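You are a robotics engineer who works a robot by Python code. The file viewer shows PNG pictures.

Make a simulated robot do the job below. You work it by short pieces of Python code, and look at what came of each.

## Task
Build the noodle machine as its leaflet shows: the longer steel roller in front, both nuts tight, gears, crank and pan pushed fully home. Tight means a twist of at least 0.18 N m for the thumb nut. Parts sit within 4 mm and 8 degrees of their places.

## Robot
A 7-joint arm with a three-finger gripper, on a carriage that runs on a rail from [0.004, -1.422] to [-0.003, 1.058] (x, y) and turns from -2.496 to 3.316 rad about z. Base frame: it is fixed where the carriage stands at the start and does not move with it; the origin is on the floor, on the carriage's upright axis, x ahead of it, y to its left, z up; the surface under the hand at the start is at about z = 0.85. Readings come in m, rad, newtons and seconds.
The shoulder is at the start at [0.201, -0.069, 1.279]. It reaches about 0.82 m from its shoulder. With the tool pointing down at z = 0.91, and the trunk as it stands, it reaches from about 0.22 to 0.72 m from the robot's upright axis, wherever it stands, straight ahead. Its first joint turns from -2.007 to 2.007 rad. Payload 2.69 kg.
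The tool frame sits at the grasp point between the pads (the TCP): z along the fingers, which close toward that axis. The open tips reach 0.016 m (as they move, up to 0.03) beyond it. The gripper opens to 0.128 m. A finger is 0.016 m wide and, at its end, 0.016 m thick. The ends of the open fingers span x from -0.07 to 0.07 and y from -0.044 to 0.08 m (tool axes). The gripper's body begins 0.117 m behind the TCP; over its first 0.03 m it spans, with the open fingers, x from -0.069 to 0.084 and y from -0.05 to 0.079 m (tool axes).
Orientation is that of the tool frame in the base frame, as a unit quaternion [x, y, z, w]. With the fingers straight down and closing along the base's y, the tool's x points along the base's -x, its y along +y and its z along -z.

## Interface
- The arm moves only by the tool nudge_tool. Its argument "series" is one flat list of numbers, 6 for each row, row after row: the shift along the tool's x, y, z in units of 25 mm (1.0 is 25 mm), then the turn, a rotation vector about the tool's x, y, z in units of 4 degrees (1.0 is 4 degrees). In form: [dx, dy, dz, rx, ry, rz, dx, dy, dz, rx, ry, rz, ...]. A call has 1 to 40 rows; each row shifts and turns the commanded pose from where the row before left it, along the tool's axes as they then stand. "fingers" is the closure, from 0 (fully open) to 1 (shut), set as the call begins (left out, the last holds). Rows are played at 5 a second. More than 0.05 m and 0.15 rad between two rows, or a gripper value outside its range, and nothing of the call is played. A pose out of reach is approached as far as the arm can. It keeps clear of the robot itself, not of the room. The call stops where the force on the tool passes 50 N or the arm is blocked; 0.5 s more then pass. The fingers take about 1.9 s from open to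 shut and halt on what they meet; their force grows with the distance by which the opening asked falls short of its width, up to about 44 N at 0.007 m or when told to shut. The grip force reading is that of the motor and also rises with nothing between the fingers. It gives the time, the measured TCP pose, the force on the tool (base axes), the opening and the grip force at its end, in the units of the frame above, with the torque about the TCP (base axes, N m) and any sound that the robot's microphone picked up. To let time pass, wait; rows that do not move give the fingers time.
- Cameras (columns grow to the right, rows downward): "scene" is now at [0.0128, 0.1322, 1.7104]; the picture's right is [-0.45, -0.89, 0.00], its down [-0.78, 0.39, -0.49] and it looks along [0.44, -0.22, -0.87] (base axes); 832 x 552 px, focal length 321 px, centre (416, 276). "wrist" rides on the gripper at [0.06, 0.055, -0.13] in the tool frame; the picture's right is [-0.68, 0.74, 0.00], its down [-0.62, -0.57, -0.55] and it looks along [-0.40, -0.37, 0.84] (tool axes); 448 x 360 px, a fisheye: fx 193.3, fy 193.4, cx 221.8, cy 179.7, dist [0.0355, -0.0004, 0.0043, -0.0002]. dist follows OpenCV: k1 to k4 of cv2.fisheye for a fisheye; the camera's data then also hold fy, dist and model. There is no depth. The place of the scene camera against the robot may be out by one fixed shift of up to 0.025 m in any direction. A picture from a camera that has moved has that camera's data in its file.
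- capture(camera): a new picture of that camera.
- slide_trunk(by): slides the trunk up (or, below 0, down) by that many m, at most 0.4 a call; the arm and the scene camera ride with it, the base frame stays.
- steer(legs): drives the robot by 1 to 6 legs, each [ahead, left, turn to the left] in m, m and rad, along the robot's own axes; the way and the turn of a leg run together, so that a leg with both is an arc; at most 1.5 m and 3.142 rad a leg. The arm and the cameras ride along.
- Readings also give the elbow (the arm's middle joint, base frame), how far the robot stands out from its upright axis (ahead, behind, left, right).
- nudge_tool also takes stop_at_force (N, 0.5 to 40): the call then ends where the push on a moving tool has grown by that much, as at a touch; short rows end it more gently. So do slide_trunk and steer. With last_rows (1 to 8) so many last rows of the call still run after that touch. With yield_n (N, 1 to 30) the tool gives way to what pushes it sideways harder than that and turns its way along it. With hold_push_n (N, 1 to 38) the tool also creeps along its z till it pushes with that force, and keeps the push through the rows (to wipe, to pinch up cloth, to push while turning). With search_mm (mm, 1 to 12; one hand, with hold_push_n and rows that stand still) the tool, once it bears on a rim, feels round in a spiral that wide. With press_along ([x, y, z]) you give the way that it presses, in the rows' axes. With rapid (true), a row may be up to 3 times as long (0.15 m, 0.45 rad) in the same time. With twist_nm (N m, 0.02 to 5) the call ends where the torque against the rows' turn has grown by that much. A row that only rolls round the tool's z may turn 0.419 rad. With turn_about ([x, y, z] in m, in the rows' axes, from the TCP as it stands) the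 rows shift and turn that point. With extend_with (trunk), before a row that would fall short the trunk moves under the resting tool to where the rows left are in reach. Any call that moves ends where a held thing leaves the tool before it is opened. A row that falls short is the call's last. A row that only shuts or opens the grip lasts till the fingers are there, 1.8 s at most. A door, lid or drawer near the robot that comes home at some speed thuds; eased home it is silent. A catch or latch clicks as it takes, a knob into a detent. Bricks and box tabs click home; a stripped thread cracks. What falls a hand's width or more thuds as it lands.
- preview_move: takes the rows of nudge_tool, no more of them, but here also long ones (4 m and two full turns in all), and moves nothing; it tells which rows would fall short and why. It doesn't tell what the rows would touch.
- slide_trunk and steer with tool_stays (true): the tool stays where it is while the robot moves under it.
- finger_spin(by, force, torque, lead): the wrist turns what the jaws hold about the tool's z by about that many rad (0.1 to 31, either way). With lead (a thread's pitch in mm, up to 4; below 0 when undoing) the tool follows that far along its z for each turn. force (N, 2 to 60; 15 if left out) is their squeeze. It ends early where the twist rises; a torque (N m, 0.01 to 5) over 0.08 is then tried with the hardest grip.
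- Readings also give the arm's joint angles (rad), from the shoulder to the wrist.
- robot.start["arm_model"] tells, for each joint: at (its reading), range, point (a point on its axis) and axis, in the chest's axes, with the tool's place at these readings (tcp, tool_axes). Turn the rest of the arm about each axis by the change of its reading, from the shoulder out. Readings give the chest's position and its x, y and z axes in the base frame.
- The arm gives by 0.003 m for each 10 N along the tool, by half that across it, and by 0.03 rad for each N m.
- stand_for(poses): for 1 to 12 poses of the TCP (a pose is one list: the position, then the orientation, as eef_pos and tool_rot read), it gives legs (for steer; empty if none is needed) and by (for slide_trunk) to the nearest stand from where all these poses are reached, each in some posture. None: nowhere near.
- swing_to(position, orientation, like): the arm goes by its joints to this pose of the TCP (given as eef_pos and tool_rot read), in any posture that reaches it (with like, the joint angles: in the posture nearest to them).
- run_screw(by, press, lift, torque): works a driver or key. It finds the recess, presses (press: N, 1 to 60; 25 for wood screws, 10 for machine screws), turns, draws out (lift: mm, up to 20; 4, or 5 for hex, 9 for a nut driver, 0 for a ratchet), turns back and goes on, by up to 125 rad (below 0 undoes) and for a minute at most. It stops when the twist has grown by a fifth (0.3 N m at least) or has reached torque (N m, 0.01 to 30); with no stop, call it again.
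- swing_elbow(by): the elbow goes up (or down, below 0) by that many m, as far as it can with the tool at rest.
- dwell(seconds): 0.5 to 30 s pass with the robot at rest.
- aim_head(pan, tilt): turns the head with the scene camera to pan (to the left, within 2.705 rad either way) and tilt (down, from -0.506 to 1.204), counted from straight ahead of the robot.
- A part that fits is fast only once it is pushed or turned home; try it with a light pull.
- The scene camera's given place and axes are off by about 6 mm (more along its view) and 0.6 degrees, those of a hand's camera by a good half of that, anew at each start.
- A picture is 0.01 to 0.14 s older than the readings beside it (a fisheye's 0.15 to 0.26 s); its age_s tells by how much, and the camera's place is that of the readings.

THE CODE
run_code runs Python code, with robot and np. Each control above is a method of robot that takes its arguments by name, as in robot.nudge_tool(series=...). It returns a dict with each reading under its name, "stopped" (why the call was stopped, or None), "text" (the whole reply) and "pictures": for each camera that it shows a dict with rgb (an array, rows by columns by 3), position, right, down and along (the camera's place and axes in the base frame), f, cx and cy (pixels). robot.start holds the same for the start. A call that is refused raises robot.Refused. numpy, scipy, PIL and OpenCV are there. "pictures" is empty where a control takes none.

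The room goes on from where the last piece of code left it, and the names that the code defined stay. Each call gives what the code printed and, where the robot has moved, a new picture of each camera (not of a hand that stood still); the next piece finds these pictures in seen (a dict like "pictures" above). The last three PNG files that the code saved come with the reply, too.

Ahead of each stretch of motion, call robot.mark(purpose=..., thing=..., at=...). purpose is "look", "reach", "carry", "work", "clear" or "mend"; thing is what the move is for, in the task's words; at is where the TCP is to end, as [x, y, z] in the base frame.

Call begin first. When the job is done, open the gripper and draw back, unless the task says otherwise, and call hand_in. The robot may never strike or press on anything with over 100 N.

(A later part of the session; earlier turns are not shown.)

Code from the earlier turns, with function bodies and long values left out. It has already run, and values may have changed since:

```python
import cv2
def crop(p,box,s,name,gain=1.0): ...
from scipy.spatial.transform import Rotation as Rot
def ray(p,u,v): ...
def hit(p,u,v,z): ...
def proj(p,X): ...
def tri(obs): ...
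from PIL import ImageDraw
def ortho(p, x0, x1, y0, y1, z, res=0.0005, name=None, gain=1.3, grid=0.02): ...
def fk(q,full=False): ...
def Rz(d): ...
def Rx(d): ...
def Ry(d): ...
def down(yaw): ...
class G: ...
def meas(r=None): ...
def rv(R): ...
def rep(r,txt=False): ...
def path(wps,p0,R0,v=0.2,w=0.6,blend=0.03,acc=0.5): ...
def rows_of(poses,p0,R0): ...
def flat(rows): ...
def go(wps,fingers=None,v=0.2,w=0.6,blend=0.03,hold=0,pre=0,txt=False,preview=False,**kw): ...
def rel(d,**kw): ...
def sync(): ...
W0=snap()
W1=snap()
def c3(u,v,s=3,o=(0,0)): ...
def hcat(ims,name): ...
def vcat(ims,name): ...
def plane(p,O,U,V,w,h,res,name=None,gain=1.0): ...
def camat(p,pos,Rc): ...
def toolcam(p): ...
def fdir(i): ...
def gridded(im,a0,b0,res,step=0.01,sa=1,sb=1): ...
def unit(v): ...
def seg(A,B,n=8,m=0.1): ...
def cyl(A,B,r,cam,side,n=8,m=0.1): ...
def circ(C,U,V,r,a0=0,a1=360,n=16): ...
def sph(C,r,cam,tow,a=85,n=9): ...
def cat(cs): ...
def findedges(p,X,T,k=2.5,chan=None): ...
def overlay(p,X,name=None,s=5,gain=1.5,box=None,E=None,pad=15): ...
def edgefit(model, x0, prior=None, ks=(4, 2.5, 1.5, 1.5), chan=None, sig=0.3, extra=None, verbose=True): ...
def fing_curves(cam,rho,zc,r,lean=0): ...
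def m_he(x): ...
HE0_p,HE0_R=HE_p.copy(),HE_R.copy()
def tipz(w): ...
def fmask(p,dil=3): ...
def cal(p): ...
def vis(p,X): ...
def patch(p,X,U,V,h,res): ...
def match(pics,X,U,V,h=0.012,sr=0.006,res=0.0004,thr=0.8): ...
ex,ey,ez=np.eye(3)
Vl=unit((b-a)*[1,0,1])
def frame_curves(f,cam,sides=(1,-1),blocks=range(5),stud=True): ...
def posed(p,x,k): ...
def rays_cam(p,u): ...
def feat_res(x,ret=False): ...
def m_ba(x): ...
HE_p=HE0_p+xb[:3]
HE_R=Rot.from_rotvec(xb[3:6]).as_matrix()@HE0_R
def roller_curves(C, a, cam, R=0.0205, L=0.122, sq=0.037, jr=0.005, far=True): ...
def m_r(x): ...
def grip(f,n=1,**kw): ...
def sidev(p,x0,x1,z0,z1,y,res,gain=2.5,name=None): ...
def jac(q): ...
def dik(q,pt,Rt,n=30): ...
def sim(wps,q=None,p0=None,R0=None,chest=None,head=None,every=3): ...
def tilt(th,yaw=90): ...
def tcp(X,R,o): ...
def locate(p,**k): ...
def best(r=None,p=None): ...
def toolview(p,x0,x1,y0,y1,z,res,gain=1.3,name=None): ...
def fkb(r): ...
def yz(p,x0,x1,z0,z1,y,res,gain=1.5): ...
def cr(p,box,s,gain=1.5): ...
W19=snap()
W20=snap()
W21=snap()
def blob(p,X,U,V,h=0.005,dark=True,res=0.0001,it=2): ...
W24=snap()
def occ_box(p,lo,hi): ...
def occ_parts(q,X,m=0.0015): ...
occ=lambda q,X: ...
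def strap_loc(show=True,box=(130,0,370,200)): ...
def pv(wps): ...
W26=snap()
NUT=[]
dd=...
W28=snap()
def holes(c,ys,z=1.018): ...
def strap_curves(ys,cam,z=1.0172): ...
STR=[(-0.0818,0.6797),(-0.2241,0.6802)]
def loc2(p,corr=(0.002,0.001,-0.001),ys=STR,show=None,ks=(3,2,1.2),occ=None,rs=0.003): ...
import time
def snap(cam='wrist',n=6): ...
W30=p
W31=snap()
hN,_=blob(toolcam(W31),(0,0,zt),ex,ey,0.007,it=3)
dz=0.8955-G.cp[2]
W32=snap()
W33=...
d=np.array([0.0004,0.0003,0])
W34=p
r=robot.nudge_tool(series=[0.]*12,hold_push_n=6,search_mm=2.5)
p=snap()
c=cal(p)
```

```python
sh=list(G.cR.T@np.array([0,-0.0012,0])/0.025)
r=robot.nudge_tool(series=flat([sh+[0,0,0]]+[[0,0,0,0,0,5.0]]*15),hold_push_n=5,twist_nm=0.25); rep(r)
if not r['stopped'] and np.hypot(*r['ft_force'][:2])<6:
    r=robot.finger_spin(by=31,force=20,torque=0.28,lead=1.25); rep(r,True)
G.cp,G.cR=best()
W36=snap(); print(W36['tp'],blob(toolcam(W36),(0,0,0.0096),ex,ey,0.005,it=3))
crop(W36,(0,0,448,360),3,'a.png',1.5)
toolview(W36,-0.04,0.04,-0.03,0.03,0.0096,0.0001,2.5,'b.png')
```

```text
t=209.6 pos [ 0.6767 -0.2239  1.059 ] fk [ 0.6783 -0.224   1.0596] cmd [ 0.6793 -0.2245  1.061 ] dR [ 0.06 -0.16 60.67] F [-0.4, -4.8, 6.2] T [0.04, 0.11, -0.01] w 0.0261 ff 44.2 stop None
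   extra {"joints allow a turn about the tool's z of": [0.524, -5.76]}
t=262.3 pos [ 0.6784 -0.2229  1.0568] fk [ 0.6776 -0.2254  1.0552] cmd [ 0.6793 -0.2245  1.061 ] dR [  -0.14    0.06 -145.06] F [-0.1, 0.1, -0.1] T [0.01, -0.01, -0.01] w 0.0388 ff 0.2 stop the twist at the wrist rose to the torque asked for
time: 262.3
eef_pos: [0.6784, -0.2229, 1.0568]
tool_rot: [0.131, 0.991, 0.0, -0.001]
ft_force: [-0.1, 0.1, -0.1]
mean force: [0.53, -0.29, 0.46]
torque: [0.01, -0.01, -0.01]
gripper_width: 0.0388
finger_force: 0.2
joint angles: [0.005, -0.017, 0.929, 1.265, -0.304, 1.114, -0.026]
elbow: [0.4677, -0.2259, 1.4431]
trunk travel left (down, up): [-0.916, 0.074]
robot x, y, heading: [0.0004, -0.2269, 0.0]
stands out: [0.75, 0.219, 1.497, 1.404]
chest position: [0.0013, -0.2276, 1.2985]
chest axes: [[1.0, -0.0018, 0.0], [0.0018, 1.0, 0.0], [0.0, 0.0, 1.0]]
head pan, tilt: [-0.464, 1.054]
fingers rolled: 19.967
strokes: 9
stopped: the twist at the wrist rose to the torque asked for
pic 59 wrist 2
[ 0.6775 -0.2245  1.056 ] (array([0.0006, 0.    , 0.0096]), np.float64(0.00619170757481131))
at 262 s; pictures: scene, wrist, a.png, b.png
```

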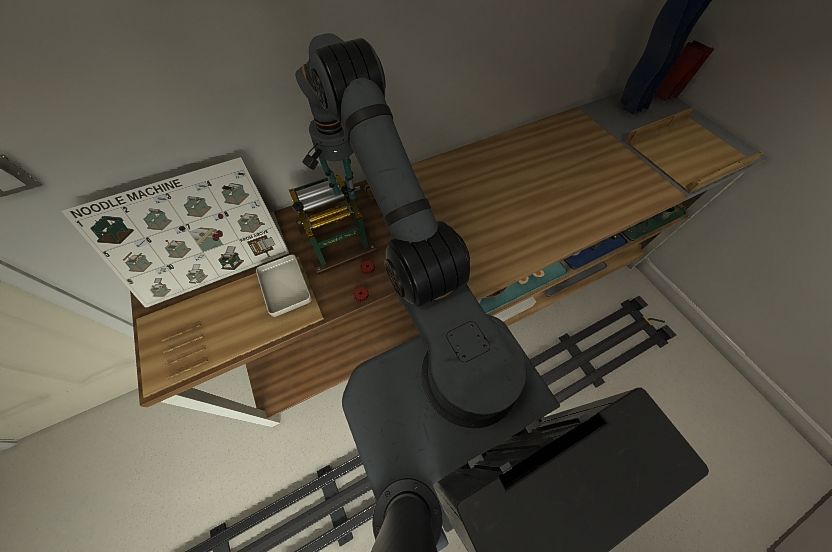

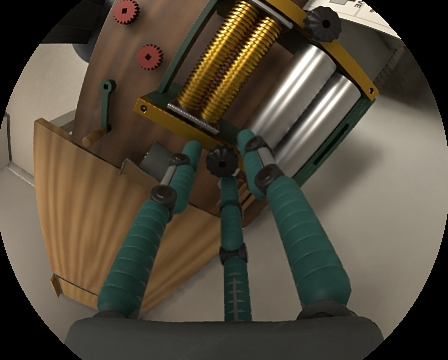

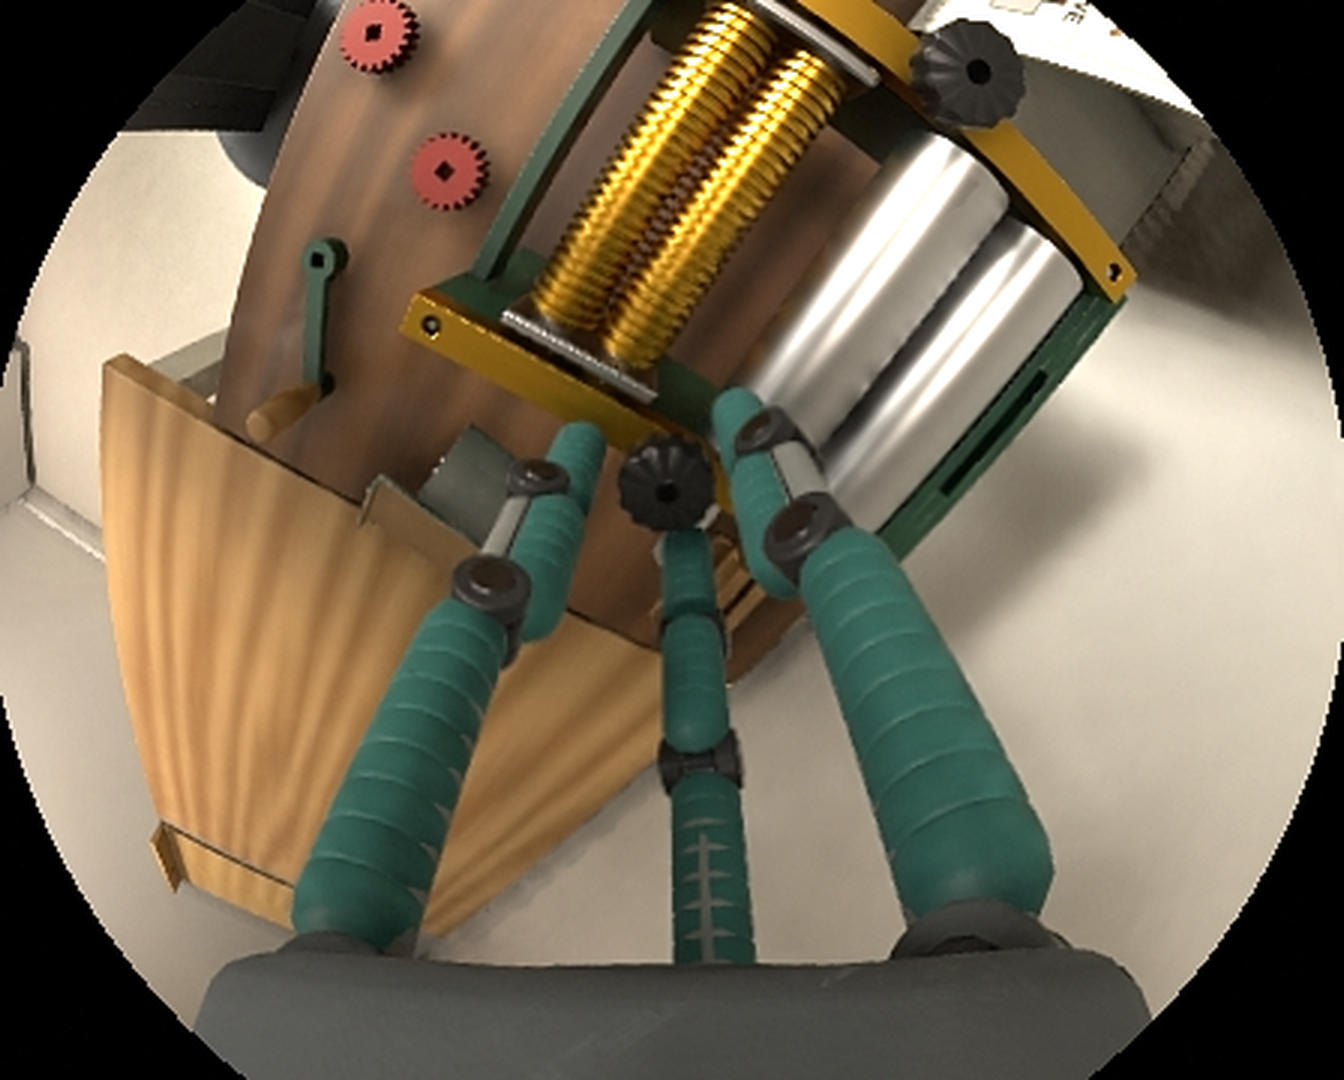

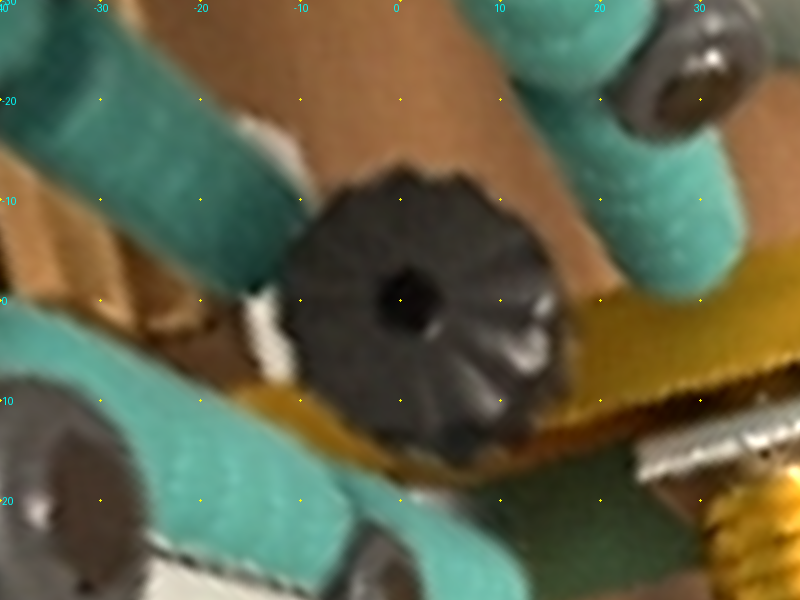

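```python
def gv(p,X,z,h=0.03,res=0.0002,gain=1.8): return ortho(cal(p),X[0]-h,X[0]+h,X[1]-h,X[1]+h,z,res,None,gain,0.01)
ps=(W1,W20,W30,W36,W28)
GE=[]
for X0 in [(0.5215,-0.202),(0.4435,-0.1495),(0.4695,-0.2815)]:
    obs=[]
    for q in (W1,W19,W20,W21,W24,W30,W36,W33,W34):
        c=cal(q); X=np.array([*X0,0.864])
        if vis(c,X+np.array([[0.012,0,0],[-0.012,0,0],[0,0.012,0],[0,-0.012,0]])).all():
            c2=dict(c); c2['rgb']=c['rgb'][...,:1] if X0[1]>-0.25 else c['rgb'][...,1:2]
            Y,dd=blob(c2,X,ex,ey,0.009,it=3); obs.append((c,*proj(c,Y)))
    X,e=tri(obs); print(X,np.abs(e).max(1),dd); GE.append(X)
vcat([hcat([gv(p,X,X[2]) for p in ps],None) for X in GE],'a.png')
hcat([cr(W28,(160,245,235,305),9,1.8),cr(W26,(40,205,115,285),9,1.8)],'b.png')
```

```text
[ 0.5223 -0.2023  0.8631] [0.1 2.2 0.8 0.3 0.7 0.9 1.3 0.9 0.4] 0.009012917560596202
[ 0.4446 -0.1492  0.8642] [0.2 2.3 0.9 0.3 1.  1.1 1.  0.3] 0.008802080793604127
[ 0.4718 -0.2808  0.8672] [0.3 0.7 1.1 1.3 0.7 0.8] 0.009479728216958954
at 262 s; pictures: a.png, b.png
```

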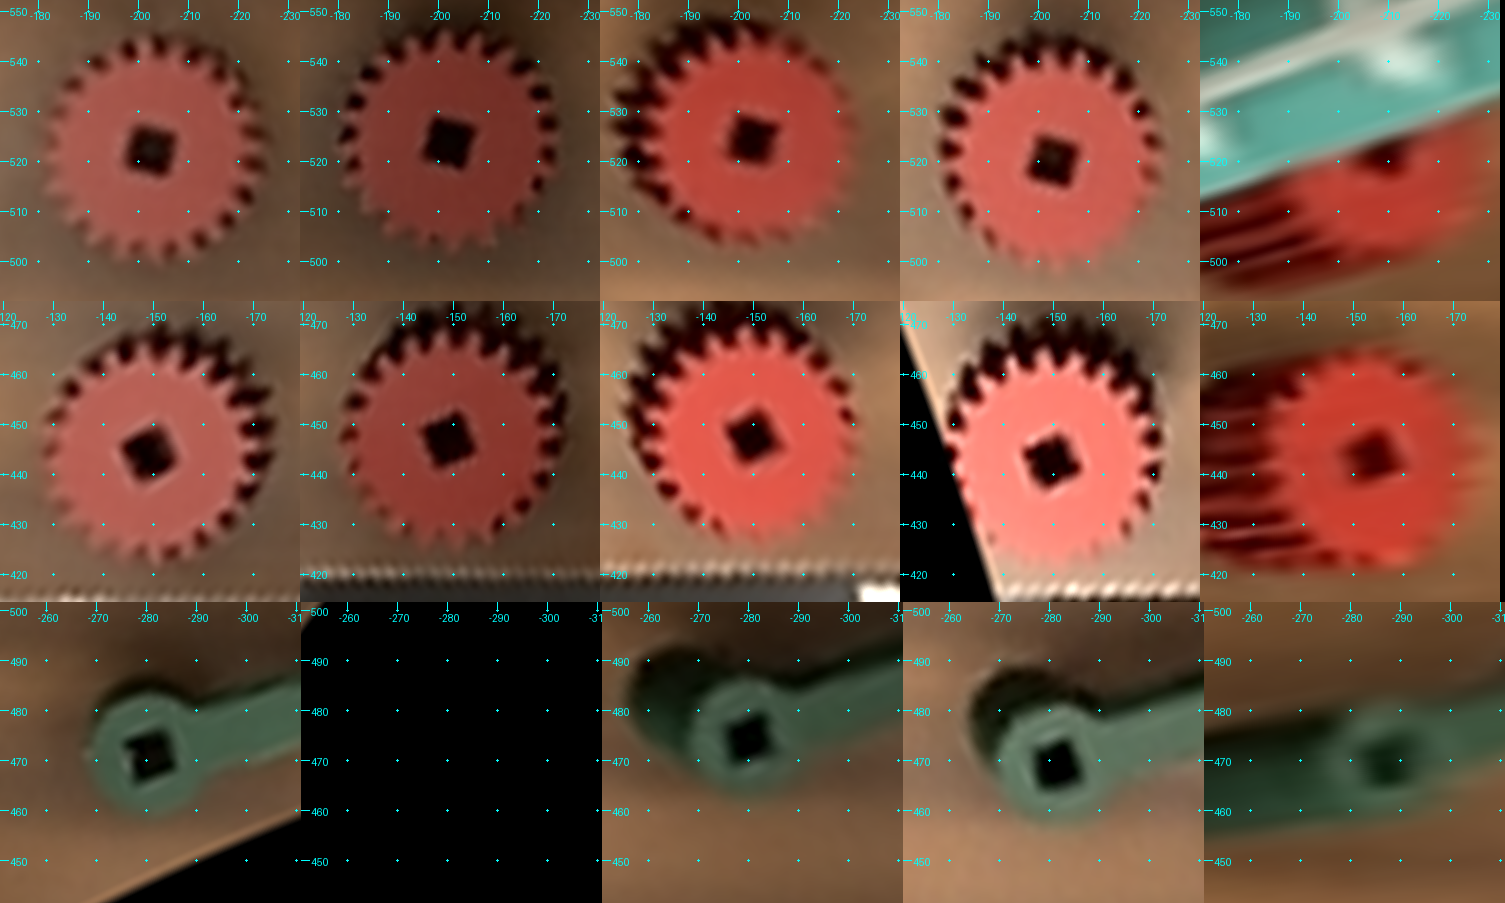

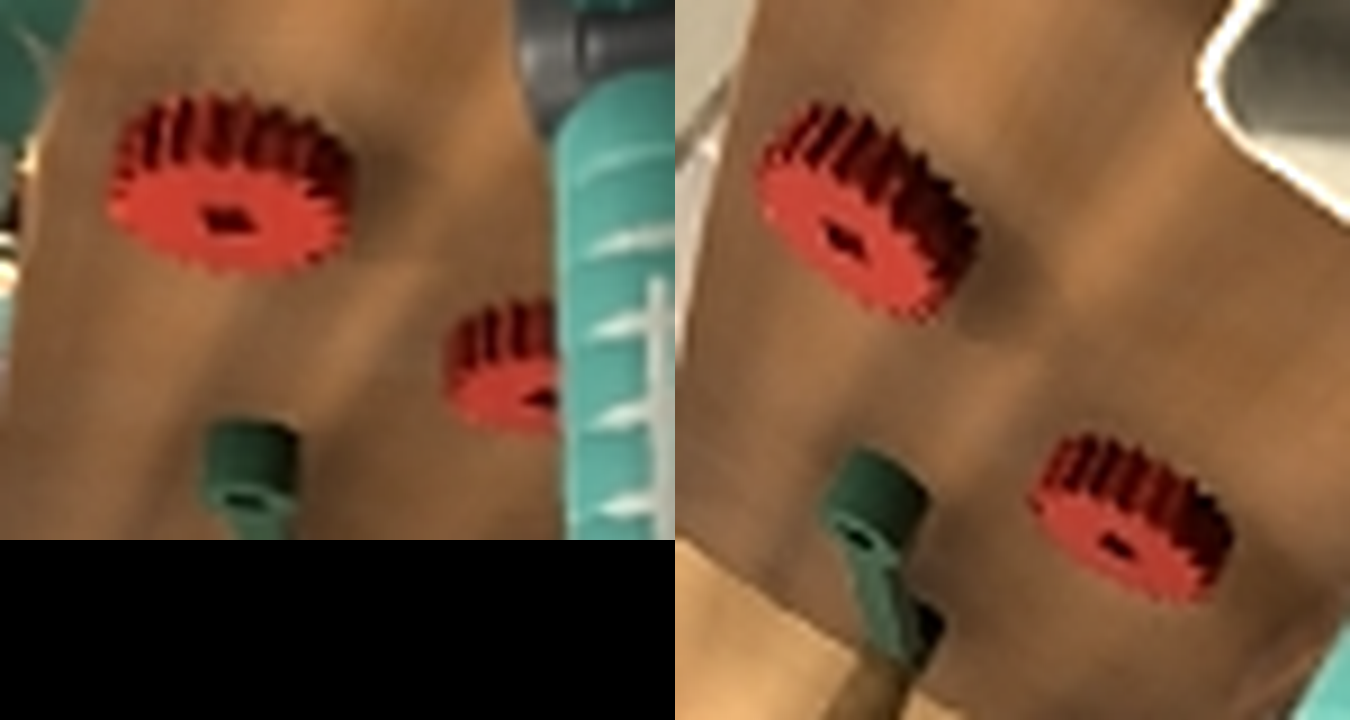

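```python
def polar(c,C,U,V,rs,n=360,chan=(1,0,0)):
    t=np.radians(np.arange(n)*360/n); Q=np.array(C)+np.array(rs)[:,None,None]*(np.cos(t)[None,:,None]*U+np.sin(t)[None,:,None]*V)
    uv=proj(c,Q).astype(np.float32); return cv2.remap((c['rgb']@np.array(chan,np.float32)).astype(np.float32),uv[...,0],uv[...,1],cv2.INTER_CUBIC),t,vis(c,Q)
def harm(I,t,k,m=None):
    f=I.mean(0); m=np.ones(len(t),bool) if m is None else m; z=((f-f[m].mean())*np.exp(1j*k*t))[m].mean(); return np.degrees(np.angle(z))/k,abs(z)
def gearinfo(c,X,U=ex,V=ey,ch=0):
    c2=dict(c); c2['rgb']=c['rgb'][...,ch:ch+1]; Y,dd=blob(c2,X,U,V,0.009,it=3)
    I,t,_=polar(c,Y,U,V,np.arange(0.004,0.006,0.0003),chan=np.eye(3)[ch]); sq,_=harm(I,t,4)
    I,t,m=polar(c,Y,U,V,np.arange(0.0195,0.0215,0.0004),chan=(1,-1,0)); m=m.all(0)
    hs={k:harm(I,t,k,m) for k in (19,20,21,22)}; k=max(hs,key=lambda k:hs[k][1])
    return Y,round(dd*0.8862*1000,2),round(sq,1),k,round(hs[k][0],1)
for X in GE[:2]:
    for q in (W1,W20,W21,W30,W36): print(gearinfo(cal(q),[X[0],X[1],0.865]))
for q in (W1,W30,W36,W33): print(gearinfo(cal(q),[*GE[2][:2],0.868],ch=1)[:3])
def side(psi,al=0): return Rz(-al)@Rx(90)@down(psi)
def pose(p,R): return [float(v) for v in list(p)+list(Rot.from_matrix(R).as_quat())]
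XR,XF,ZS=0.7482,0.7066,0.9985
for al in (0,1,2,3,4,6):
    R=side(30,al); print(al,robot.stand_for(poses=[pose(np.array([XR,y,ZS])-R[:,2]*0.03,R) for y in (-0.234,-0.28)])['text'].replace('\n',' '))
R=side(-30); print(robot.stand_for(poses=[pose(np.array([XF,y,ZS])-R[:,2]*0.03,R) for y in (-0.234,-0.30)])['text'])
```

```text
(array([ 0.5224, -0.2027,  0.865 ]), np.float64(8.57), np.float64(-13.9), 20, np.float64(3.1))
(array([ 0.5243, -0.2021,  0.865 ]), np.float64(8.59), np.float64(-14.2), 20, np.float64(2.6))
(array([ 0.5231, -0.2021,  0.865 ]), np.float64(8.26), np.float64(-13.8), 20, np.float64(2.9))
(array([ 0.5249, -0.2017,  0.865 ]), np.float64(8.14), np.float64(-14.4), 20, np.float64(3.4))
(array([ 0.5207, -0.2027,  0.865 ]), np.float64(8.45), np.float64(-15.8), 20, np.float64(3.0))
(array([ 0.4444, -0.1492,  0.865 ]), np.float64(8.51), np.float64(24.4), 20, np.float64(4.4))
(array([ 0.4473, -0.1491,  0.865 ]), np.float64(8.59), np.float64(22.7), 20, np.float64(4.2))
(array([ 0.4452, -0.1489,  0.865 ]), np.float64(8.48), np.float64(21.3), 20, np.float64(4.4))
(array([ 0.4478, -0.1493,  0.865 ]), np.float64(8.14), np.float64(25.2), 20, np.float64(4.7))
(array([ 0.4431, -0.1495,  0.865 ]), np.float64(8.6), np.float64(24.6), 20, np.float64(4.4))
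(array([ 0.4714, -0.2809,  0.868 ]), np.float64(8.47), np.float64(15.8))
(array([ 0.4749, -0.2795,  0.868 ]), np.float64(8.06), np.float64(15.6))
(array([ 0.4694, -0.2813,  0.868 ]), np.float64(8.38), np.float64(17.2))
(array([ 0.4739, -0.2818,  0.868 ]), np.float64(8.08), np.float64(17.4))
0 legs: None by: None
1 legs: None by: None
2 legs: None by: None
3 legs: [[0.0014, -0.3698, 0.0]] by: -0.3
4 legs: [[0.001, -0.2955, 0.0]] by: -0.3
6 legs: [[0.001, -0.2955, 0.0]] by: -0.3
legs: [[0.001, -0.2955, 0.0]]
by: -0.3
at 262 s; pictures: scene, wrist
```

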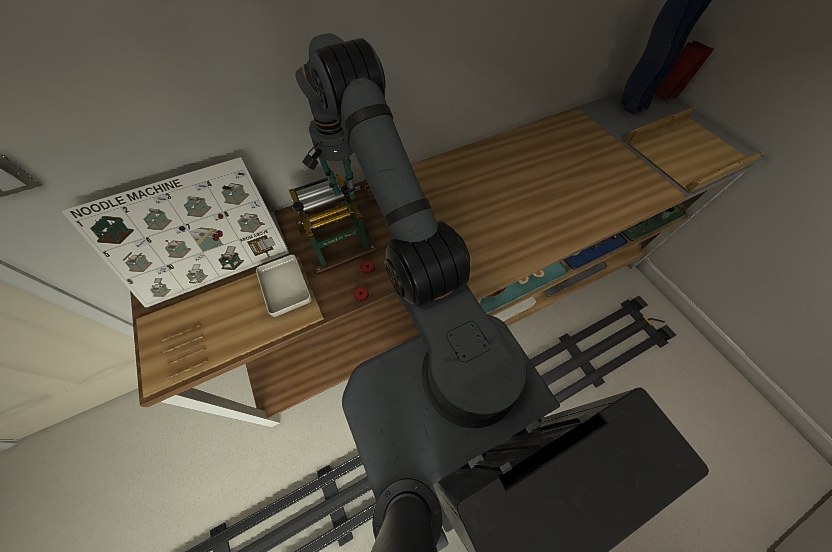

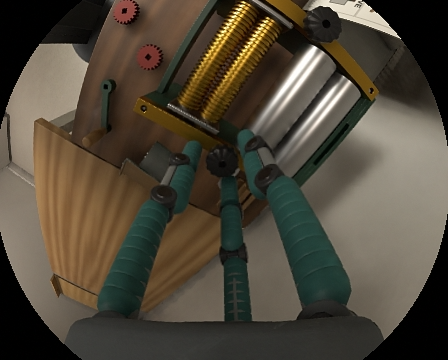

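```python
c=cal(W36); print('side table corner',hit(c,*c3(103,362),0.85), hit(cal(W30),*c3(52,385),0.85))
AL=4; PS=30
Rplace=side(PS,AL); RpA=Rz(-18-PS)@Rx(-90)@Rplace
ch=np.array([0.0015,-0.555,1.03])
q=sim([((0.522,-0.202,0.93),RpA)],every=100)
for t in np.linspace(0,1,12): q,e=dik(q,np.array((0.522,-0.202,0.93))-(G.chest*(1-t)+np.array([ch[0],ch[1],G.chest[2]])*t),RpA)
print(q.round(2),e)
for t in np.linspace(0,1,12): q,e=dik(q,np.array((0.522,-0.202,0.93))-(np.array([ch[0],ch[1],G.chest[2]])*(1-t)+ch*t),RpA)
print(q.round(2),e)
zz=Rplace[:,2]
q2=sim([((0.522,-0.202,0.883),RpA),((0.522,-0.202,0.96),RpA),((0.60,-0.31,1.02),Rx(50)@down(10)),(np.array([XR,-0.285,ZS])-zz*0.033,Rplace),(np.array([XR,-0.234,ZS])-zz*0.033,Rplace)],q=q,p0=np.array((0.522,-0.202,0.93)),R0=RpA,chest=ch)
print(fk(q2,True)[2]+ch)
sim([((0.444,-0.149,0.883),down(-60))],q=q,p0=np.array((0.522,-0.202,0.93)),R0=RpA,chest=ch,every=100)
sim([((0.472,-0.281,0.883),down(0))],q=q,p0=np.array((0.522,-0.202,0.93)),R0=RpA,chest=ch,every=100)
```

```text
side table corner [ 0.2824 -0.4451  0.85  ] [ 0.293  -0.4406  0.85  ]
0 [ 0.672 -0.224  1.051] [ 0.   -0.01  0.91  1.32 -0.29  1.06 -0.01] 0.0000
7 [ 0.522 -0.202  0.93 ] [-0.48  0.58  0.95  2.1  -0.88  0.07  1.05] 0.0000
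[-0.67 -0.03  1.12  1.49 -0.3   0.62  0.97] 7.20752391046264e-06
[-0.64 -0.06  0.59  1.29 -0.51  1.49  0.61] 3.947034488603928e-06
0 [ 0.522 -0.202  0.921] [-0.65 -0.06  0.6   1.32 -0.49  1.44  0.63] 0.0000
3 [ 0.523 -0.203  0.948] [-0.64 -0.06  0.57  1.25 -0.52  1.56  0.57] 0.0000
6 [ 0.547 -0.236  0.979] [-0.46 -0.06  0.37  1.5  -0.17  1.28  0.26] 0.0001
9 [ 0.573 -0.273  0.999] [-0.2  -0.09  0.32  1.63  0.27  1.2  -0.31] 0.0000
12 [ 0.602 -0.308  1.018] [ 0.03 -0.14  0.46  1.58  0.55  1.41 -0.88] 0.0000
15 [ 0.665 -0.314  1.01 ] [ 0.13 -0.14  0.74  1.44  0.83  1.54 -1.35] 0.0000
18 [ 0.731 -0.317  1.001] [ 0.16 -0.13  1.16  0.96  0.97  1.81 -1.61] 0.0000
21 [ 0.746 -0.267  0.998] [ 0.07 -0.1   1.29  0.76  1.07  1.78 -1.56] 0.0001
[[ 0.0615 -0.555   0.93  ]
 [ 0.2181 -0.5655  1.01  ]
 [ 0.2181 -0.5655  1.03  ]
 [ 0.5037 -0.5546  1.0755]
 [ 0.586  -0.5516  1.072 ]
 [ 0.7263 -0.5462  0.9985]
 [ 0.7312 -0.4764  0.9985]]
0 [ 0.519 -0.2    0.928] [-0.65 -0.06  0.59  1.3  -0.5   1.48  0.64] 0.0000
8 [ 0.444 -0.149  0.883] [-0.84  0.03  0.56  1.55 -0.33  1.2   1.52] 0.0000
0 [ 0.518 -0.208  0.926] [-0.64 -0.06  0.57  1.36 -0.48  1.44  0.6 ] 0.0000
4 [ 0.472 -0.281  0.883] [-0.52 -0.1   0.37  1.9  -0.27  1.02  0.35] 0.0000
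at 262 s; pictures: none, as the robot has not moved
```

```python
RpA=Rz(72-PS)@Rx(-90)@Rplace
GA=np.array([0.5228,-0.2023,0.850])
hov=GA-RpA[:,2]*0.115
robot.mark(purpose='reach',thing='gear',at=list(GA-RpA[:,2]*0.0336))
go([(G.cp+[0,0,0.045],G.cR),((0.53,-0.207,1.095),down(50)),(hov,RpA)],blend=0.03,fingers=0.53,w=0.7)
r=robot.steer(legs=[[0.001,-0.327,0]],tool_stays=True); print(r['text'])
r=robot.slide_trunk(by=-0.27,tool_stays=True); print(r['text'])
```

```text
t=265.8 pos [ 0.5152 -0.2054  0.9646] fk [ 0.5154 -0.2061  0.9646] cmd [ 0.5168 -0.2077  0.9647] dR [-0.11  0.02  0.18] F [-0.3, 0.3, -0.4] T [-0.03, 0.02, -0.03] w 0.0601 ff 0.1 stop None
   extra {"joints allow a turn about the tool's z of": [5.411, -1.92]}
time: 272.8
eef_pos: [0.5133, -0.2031, 0.9649]
tool_rot: [-0.592, 0.805, 0.004, 0.034]
ft_force: [0.2, -0.5, 0.6]
torque: [-0.01, -0.01, -0.02]
gripper_width: 0.0601
finger_force: 0.0
joint angles: [-0.457, -0.274, 0.977, 1.655, -0.129, 0.511, -0.658]
elbow: [0.3966, -0.3135, 1.4304]
trunk travel left (down, up): [-0.916, 0.074]
robot x, y, heading: [0.0013, -0.5569, 0.012]
stands out: [0.571, 0.219, 1.826, 1.075]
chest position: [0.0018, -0.5575, 1.2996]
chest axes: [[1.0, 0.0073, 0.0], [-0.0073, 1.0, 0.0001], [0.0, -0.0001, 1.0]]
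head pan, tilt: [-0.464, 1.054]
time: 277.2
eef_pos: [0.5137, -0.2031, 0.9652]
tool_rot: [-0.592, 0.805, 0.004, 0.034]
ft_force: [-0.1, -0.1, -0.2]
torque: [-0.02, -0.01, -0.01]
gripper_width: 0.0601
finger_force: 0.1
joint angles: [-0.482, -0.239, 0.489, 1.323, -0.435, 1.497, -0.974]
elbow: [0.3238, -0.3731, 1.2654]
trunk travel left (down, up): [-0.646, 0.344]
robot x, y, heading: [0.0014, -0.5569, 0.012]
stands out: [0.571, 0.218, 1.826, 1.075]
chest position: [0.0012, -0.5566, 1.0301]
chest axes: [[1.0, 0.0073, -0.0001], [-0.0073, 1.0, -0.0001], [0.0001, 0.0001, 1.0]]
head pan, tilt: [-0.464, 1.054]
at 277 s; pictures: scene, wrist
```

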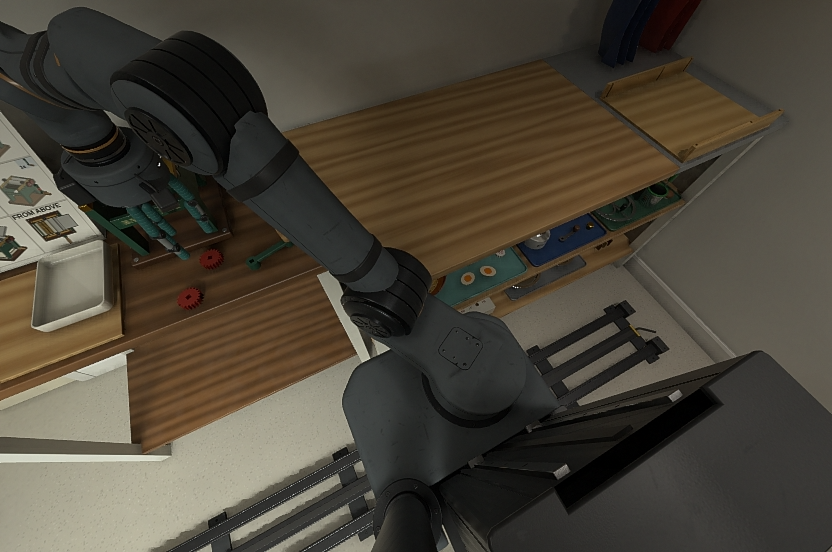

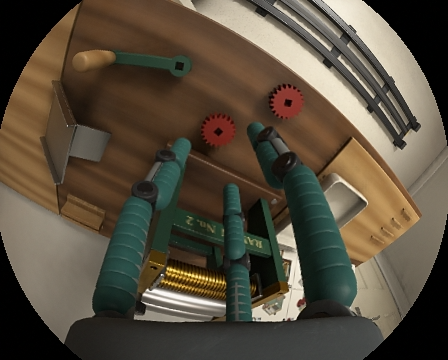

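```python
G.chest=np.array([0.0015,-0.5571,1.0297]); rep(r); G.cp,G.cR=best()
W37=snap(); c=cal(W37); print(W37['tp'],np.degrees(rv(W37['tR']@RpA.T)))
for X in GE[:2]: print(gearinfo(c,[X[0],X[1],0.865]))
print(gearinfo(c,[*GE[2][:2],0.868],ch=1)[:3])
overlay(c,strap_curves(STR,None)[0],'a.png',3,1.5,box=(0,0,448,360))
```

```text
t=277.2 pos [ 0.5137 -0.2031  0.9652] fk [ 0.5135 -0.2033  0.9658] cmd [ 0.5168 -0.2077  0.9647] dR [-0.03  0.07  0.66] F [-0.1, -0.1, -0.2] T [-0.02, -0.01, -0.01] w 0.0601 ff 0.1 stop None
pic 60 wrist 5
[ 0.5137 -0.2032  0.9657] [-0.0366  0.0216  0.6141]
(array([ 0.5233, -0.2024,  0.865 ]), np.float64(8.55), np.float64(-13.9), 20, np.float64(2.9))
(array([ 0.4451, -0.149 ,  0.865 ]), np.float64(8.49), np.float64(23.4), 20, np.float64(4.6))
(array([ 0.4725, -0.2808,  0.868 ]), np.float64(8.94), np.float64(14.8))
at 277 s; pictures: a.png
```

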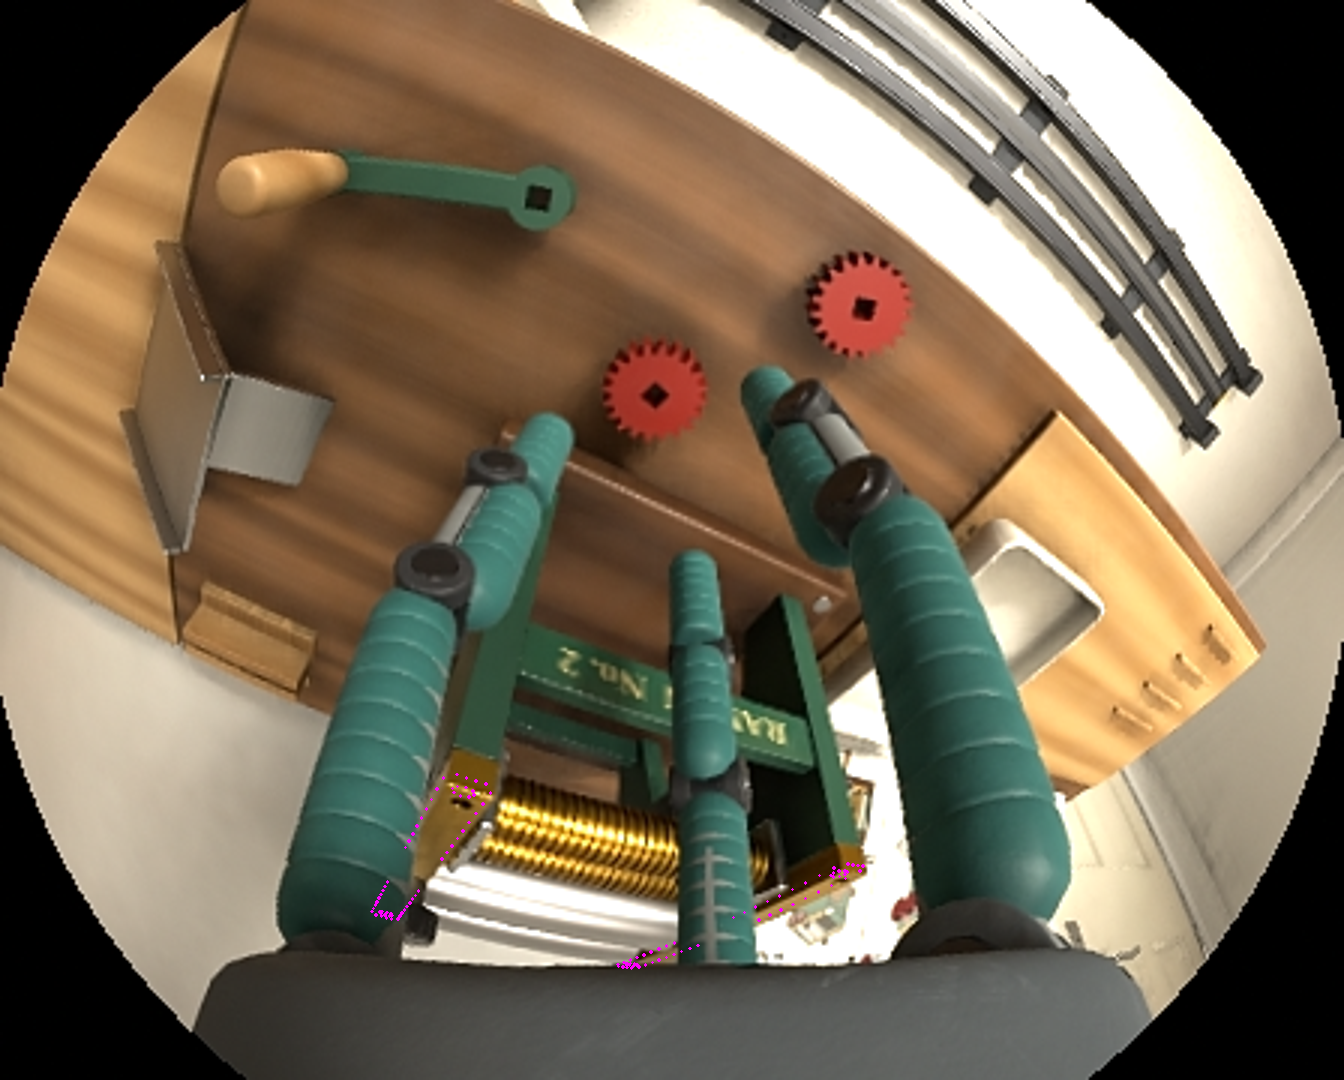

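```python
ims=[]
for i,y in ((50,-0.082),(52,-0.082),(53,-0.082),(58,-0.224),(59,-0.224)):
    q=G.pics[i]; cal(q); tp,tR=q.get('tp0',q['tp']),q.get('tR0',q['tR']); c=camat(q,tp+tR@HE_p,tR@HE_R)
    im=ortho(c,0.575,0.785,y-0.016,y+0.016,1.018,0.00014,None,1.8,0.01); A=tp+tR[:,2]*(1.018-tp[2])/tR[2,2]
    d=ImageDraw.Draw(im); u,v=(y+0.016-A[1])/0.00014,(0.785-A[0])/0.00014; d.line([(u,0),(u,1500)],fill=(255,0,255))
    for s in (-0.086,0,0.086): d.line([(u-40,v+s/0.00014),(u+40,v+s/0.00014)],fill=(255,0,255))
    ims.append(im.rotate(-90,expand=True)); print(i,tp,c['position']-tp,blob(toolcam(q),(0,0,0.0096),ex,ey,0.005,it=3)[0])
vcat(ims,'a.png')
```

```text
50 [ 0.6779 -0.0851  1.0598] [-0.0037 -0.079   0.1334] [-0.0002  0.0005  0.0096]
52 [ 0.678  -0.0842  1.0593] [ 0.0665 -0.0423  0.1336] [-0.0002  0.0007  0.0096]
53 [ 0.6773 -0.0854  1.0538] [-0.0548  0.0558  0.1339] [ 0.0001 -0.0004  0.0096]
58 [ 0.6793 -0.2244  1.0608] [-0.0022 -0.0785  0.1337] [0.0006 0.001  0.0096]
59 [ 0.6775 -0.2245  1.056 ] [-0.0421  0.0664  0.1337] [0.0006 0.     0.0096]
at 277 s; pictures: a.png
```

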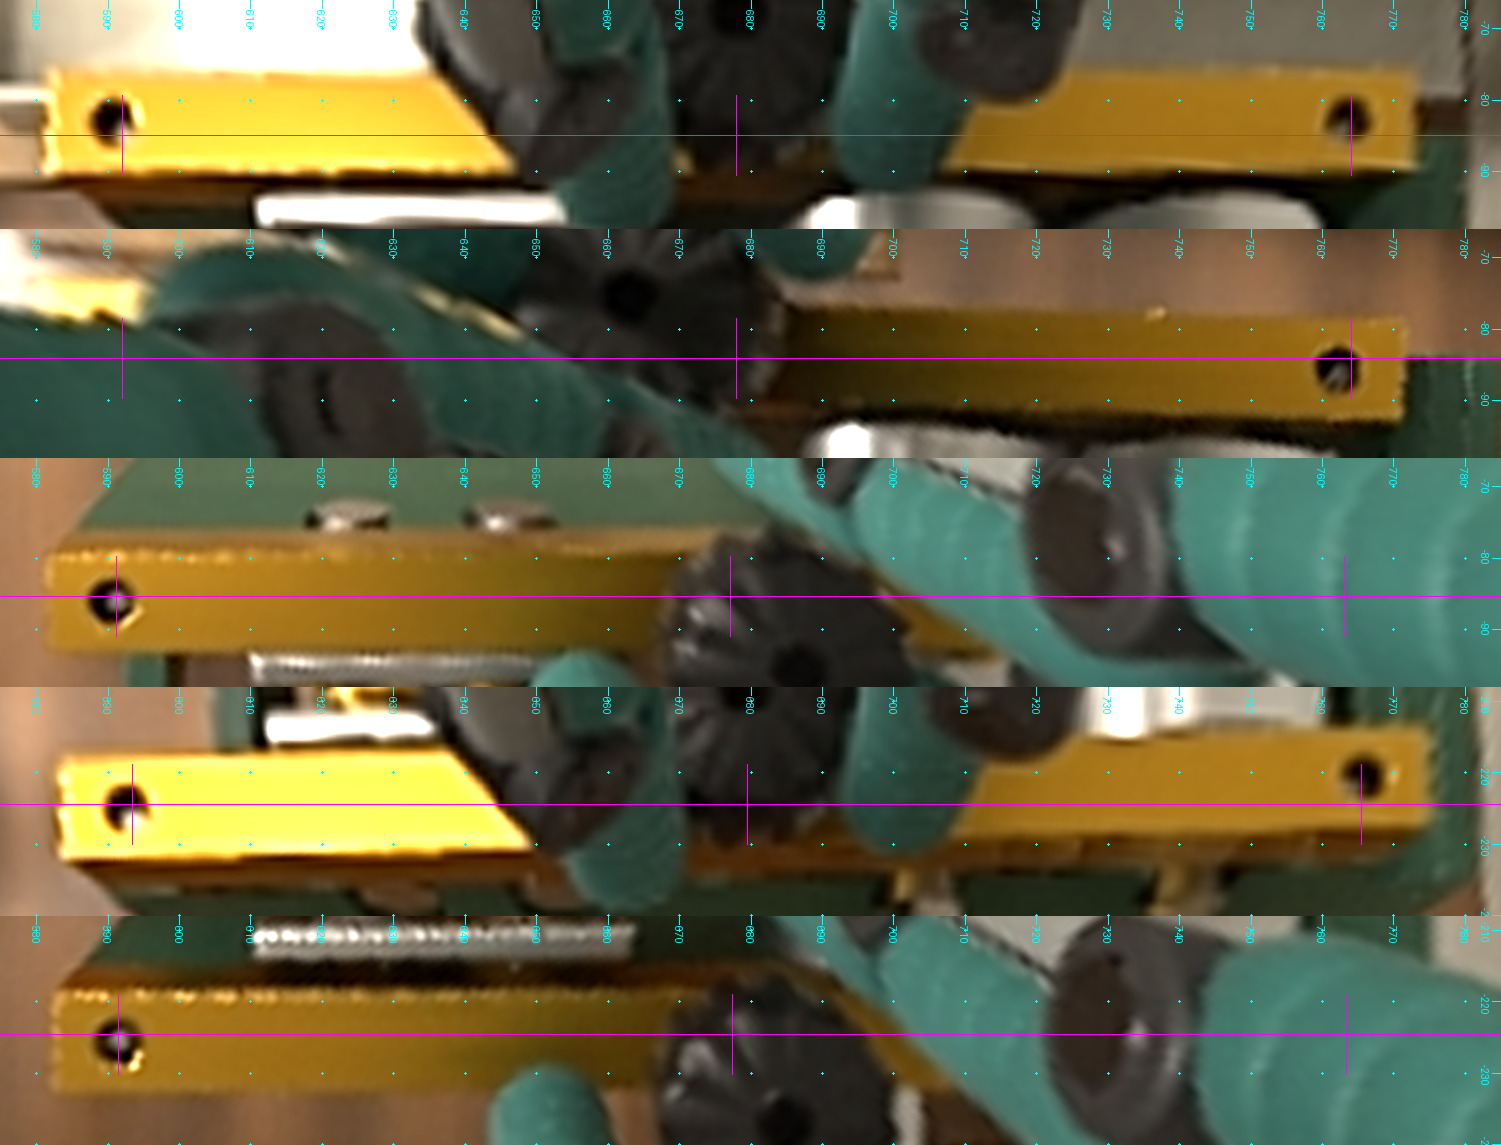

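```python
from scipy.sparse import lil_matrix
def chest_of(r):
    y=r['robot x, y, heading'][1]; tr=r['trunk travel left (down, up)'][0]
    L=np.unique(np.array([l['chest position'] for l in G.log if abs(l['robot x, y, heading'][1]-y)<0.01 and abs(l['trunk travel left (down, up)'][0]-tr)<0.002]),axis=0)
    return L.mean(0)
def prior_pose(p):
    old=G.chest; G.chest=chest_of(p['r']); o=best(p['r'],p); G.chest=old; return o
idx=[i for i,p in enumerate(G.pics) if p['cam']=='wrist' and i not in (9,25,51,52,58)]
PR={i:prior_pose(G.pics[i]) for i in idx}
for i in idx: cal(G.pics[i])
CC={i:camat(G.pics[i],PR[i][0]+PR[i][1]@HE_p,PR[i][1]@HE_R) for i in idx}
t0=time.time()
a=np.array([0.7187,0.1694,0.919]); cands=[]
for s in np.arange(-0.05,0.23,0.025):
    for y in np.arange(0.02,0.42,0.025):
        X=a+Vl*s; X[1]=y; cands.append((X,ey,Vl,0.014,0,99))
for X in GE[:2]: cands.append(([X[0],X[1],0.865],ex,ey,0.010,0,99))
cands.append(([*GE[2][:2],0.868],ex,ey,0.008,0,99))
for X in [(0.5793,-0.2444),(0.579,-0.062),(0.781,-0.244),(0.7805,-0.062)]: cands.append(([*X,0.865],ex,ey,0.007,0,99))
for X in [(0.454,0.174),(0.5385,0.184),(0.6235,0.1935)]: cands.append(([*X,0.871],ex,ey,0.006,0,31))
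for X in [(0.456,0.1345),(0.541,0.1325),(0.6255,0.131)]: cands.append(([*X,0.871],ex,ey,0.006,0,37))
cands+=[(NUT[0],ex,ey,0.006,0,45),(NUT[1],ex,ey,0.006,0,54)]
for x in (0.594,0.766): cands+=[([x,-0.224,1.018],ex,ey,0.006,37,99),([x,-0.082,1.018],ex,ey,0.006,45,99)]
FT=[]
for X,U,V,h,i0,i1 in cands:
    ii=[i for i in idx if i0<=i<=i1 and np.linalg.norm(CC[i]['position']-X)<0.5]
    o=match([CC[i] for i in ii],X,U,V,h=h,sr=0.006,thr=0.85)
    if len(o)>=3: FT.append((np.array(X,float),[(ii[k],u) for k,u in o]))
print(len(FT),sum(len(o) for X,o in FT),time.time()-t0)
pi={i:k for k,i in enumerate(idx)}
fj=np.array([j for j,(X,o) in enumerate(FT) for _ in o]); fk_=np.array([pi[i] for X,o in FT for i,u in o]); fu=np.array([u for X,o in FT for i,u in o])
P0=np.array([PR[i][0] for i in idx]); R0_=np.array([PR[i][1] for i in idx]); X0=np.array([X for X,o in FT]); nP=len(idx); cam0=camat(W0,[0,0,0],np.eye(3))
def ba_res(z,raw=False):
    hp=HE0_p+z[:3]*0.004; hR=Rot.from_rotvec(z[3:6]*0.007).as_matrix()@HE0_R; d=z[6:6+6*nP].reshape(-1,6)
    Pp=P0+d[:,:3]*0.0007; Rr=Rot.from_rotvec(d[:,3:]*0.002).as_matrix()@R0_; X=X0+z[6+6*nP:].reshape(-1,3)*0.001
    Xt=np.einsum('nji,nj->ni',Rr[fk_],X[fj]-Pp[fk_]); r=proj(cam0,(Xt-hp)@hR)-fu
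    if raw: return r,X,hp,hR,Pp,Rr
    n=np.linalg.norm(r,axis=1,keepdims=True)/0.25+1e-9
    return np.concatenate([(r/0.25*np.sqrt(3*np.log1p(n*n/3))/n).ravel(),z[:6+6*nP]])
nz=6+6*nP+3*len(FT); Sp=lil_matrix((2*len(fj)+6+6*nP,nz),dtype=int)
for n in range(len(fj)):
    Sp[2*n:2*n+2,:6]=1; Sp[2*n:2*n+2,6+6*fk_[n]:12+6*fk_[n]]=1; Sp[2*n:2*n+2,6+6*nP+3*fj[n]:9+6*nP+3*fj[n]]=1
for n in range(6+6*nP): Sp[2*len(fj)+n,n]=1
from scipy.optimize._numdiff import approx_derivative
z=np.zeros(nz); z[:3]=(HE_p-HE0_p)/0.004
def lin_res(z): r=ba_res(z,True)[0]; return np.concatenate([r.ravel()/0.25,z[:6+6*nP]])
for it in range(25):
    r=lin_res(z); J=approx_derivative(lin_res,z,method='2-point',sparsity=Sp.tocsr()).toarray()
    n=np.linalg.norm(r[:2*len(fj)].reshape(-1,2),axis=1); w=np.concatenate([np.repeat(1/(1+n*n/(3 if it>4 else 30)),2),np.ones(6+6*nP)])
    A=J.T@(J*w[:,None]); z=z-np.linalg.solve(A,J.T@(w*r))
sd=np.sqrt(np.diag(np.linalg.inv(A)))
r,X,hp,hR,Pp,Rr=ba_res(z,True)
print('HE',z[:3]*4,z[3:6]*7,'sd',sd[:3]*4,sd[3:6]*7,'old',(HE_p-HE0_p)*1000,rv(HE_R@HE0_R.T)*1000,'med',np.median(np.abs(r)))
print('pose rms',np.sqrt((z[6:6+6*nP].reshape(-1,6)**2).mean(0)))
for j in range(len(FT)):
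    if FT[j][0][0]<0.67 or FT[j][0][1]<0: print(X[j],(np.linalg.norm(r[fj==j],axis=1)<0.7).sum(),(fj==j).sum())
```

```text
124 1065 29.293621301651
HE [-0.9466 -2.4078 -1.661 ] [ 0.8283  0.2983 -1.4319] sd [0.1841 0.1935 0.5184] [0.5382 0.5098 0.6242] old [-0.6565 -2.8737 -5.1514] [ 0.4425  1.5622 -1.296 ] med 0.035435889422743116
pose rms [0.6122 0.8186 0.5959 0.3672 0.5055 0.9227]
[ 0.5213 -0.2025  0.8629] 21 21
[ 0.4446 -0.1498  0.8631] 23 23
[ 0.4711 -0.28    0.8673] 14 14
[0.4543 0.1757 0.8679] 4 4
[0.5379 0.1849 0.8685] 6 6
[0.6233 0.1947 0.8688] 8 8
[0.4564 0.135  0.8673] 4 4
[0.54   0.1327 0.8684] 5 5
[0.6253 0.1312 0.8687] 5 5
[0.442  0.062  0.8811] 9 10
[ 0.4241 -0.01    0.8812] 13 13
[ 0.7633 -0.2228  1.0181] 6 6
[ 0.7618 -0.0845  1.0205] 4 4
at 277 s; pictures: none, as the robot has not moved
```

```python
HE_old=(HE_p.copy(),HE_R.copy()); HE_p,HE_R=hp.copy(),hR.copy()
for i in idx:
    q=G.pics[i]; q['tp']=q['tp0']=Pp[pi[i]].copy(); q['tR']=q['tR0']=Rr[pi[i]].copy()
def tipz(w): return 0.025-0.066+np.sqrt(0.066**2-(w/2-0.0235)**2)
LM=[(X[j],FT[j][1]) for j in range(len(FT))]
def strap_curves2(s,which=(0,1)):
    # s: xL,yL,xR,yR,z,yaw,hole,len,halfw
    cs=[]
    for k in which:
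        R=Rz(np.degrees(s[5])); W=lambda a,b: np.array([s[2*k],s[2*k+1],s[4]])+R@[a,b,0]
        for t in (-1,1):
            cs.append(seg(W(0.025,t*s[8]),W(0.09,t*s[8]),7,0.05)); cs.append(seg(W(-0.025,t*s[8]),W(-0.09,t*s[8]),7,0.05))
            cs.append(seg(W(t*s[7],-0.007),W(t*s[7],0.007),4,0.2)); cs.append(circ(W(t*s[6],0),ex,ey,0.0031,n=8))
    return cat(cs)
ii=[48,49,50,53,56,57,59]
def m_s(x):
    out=[]
    for k,i in enumerate(ii):
        q=G.pics[i]; d=x[9+6*k:15+6*k]; R=Rot.from_rotvec(d[3:]).as_matrix()@q['tR0']; c=camat(q,q['tp0']+d[:3]+R@HE_p,R@HE_R); c['chan']=(0.3,1,-1.2)
        out.append((c,*strap_curves2(x[:9]),vis))
    return out
xs,sd=edgefit(m_s,[0.6775,-0.084,0.6785,-0.224,1.017,0.003,0.085,0.094,0.007]+[0]*6*len(ii),[.002]*5+[.005,.001,.001,.0003]+([.0004]*3+[.001]*3)*len(ii),ks=(2.5,1.5,1.2))
print(xs[:9]*1000,sd[:9]*1000); ST=xs[:9].copy()
vcat([ortho(cal(G.pics[i]),0.685,0.775,-0.28,-0.21,0.9975,0.00014,None,2.2,0.01).rotate(-90,expand=True) for i in (29,56)],'a.png')
hcat([vcat([ortho(cal(G.pics[i]),0.685,0.775,-0.28,-0.21,0.9975,0.00014,None,2.2,0.01).rotate(-90,expand=True) for i in jj],None) for jj in ((29,56),(22,39))],'a.png')
print([cal(G.pics[i])['position'] for i in (29,56,22,39)])
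```

```text
n [85, 82, 76, 74, 60, 57, 53] med|r| [0.11, 0.16, 0.13, 0.2, 0.19, 0.17, 0.11]
[ 676.7356  -83.6819  677.7587 -223.6012 1017.4016    2.7085   85.2121   94.2649    6.9446] [0.1688 0.223  0.1652 0.1706 0.3319 0.521  0.1476 0.1595 0.0284]
[array([ 0.5952, -0.2101,  1.1496]), array([ 0.6751, -0.3025,  1.2122]), array([ 0.554 , -0.2135,  1.0463]), array([ 0.7396, -0.1276,  1.2016])]
at 277 s; pictures: a.png
```

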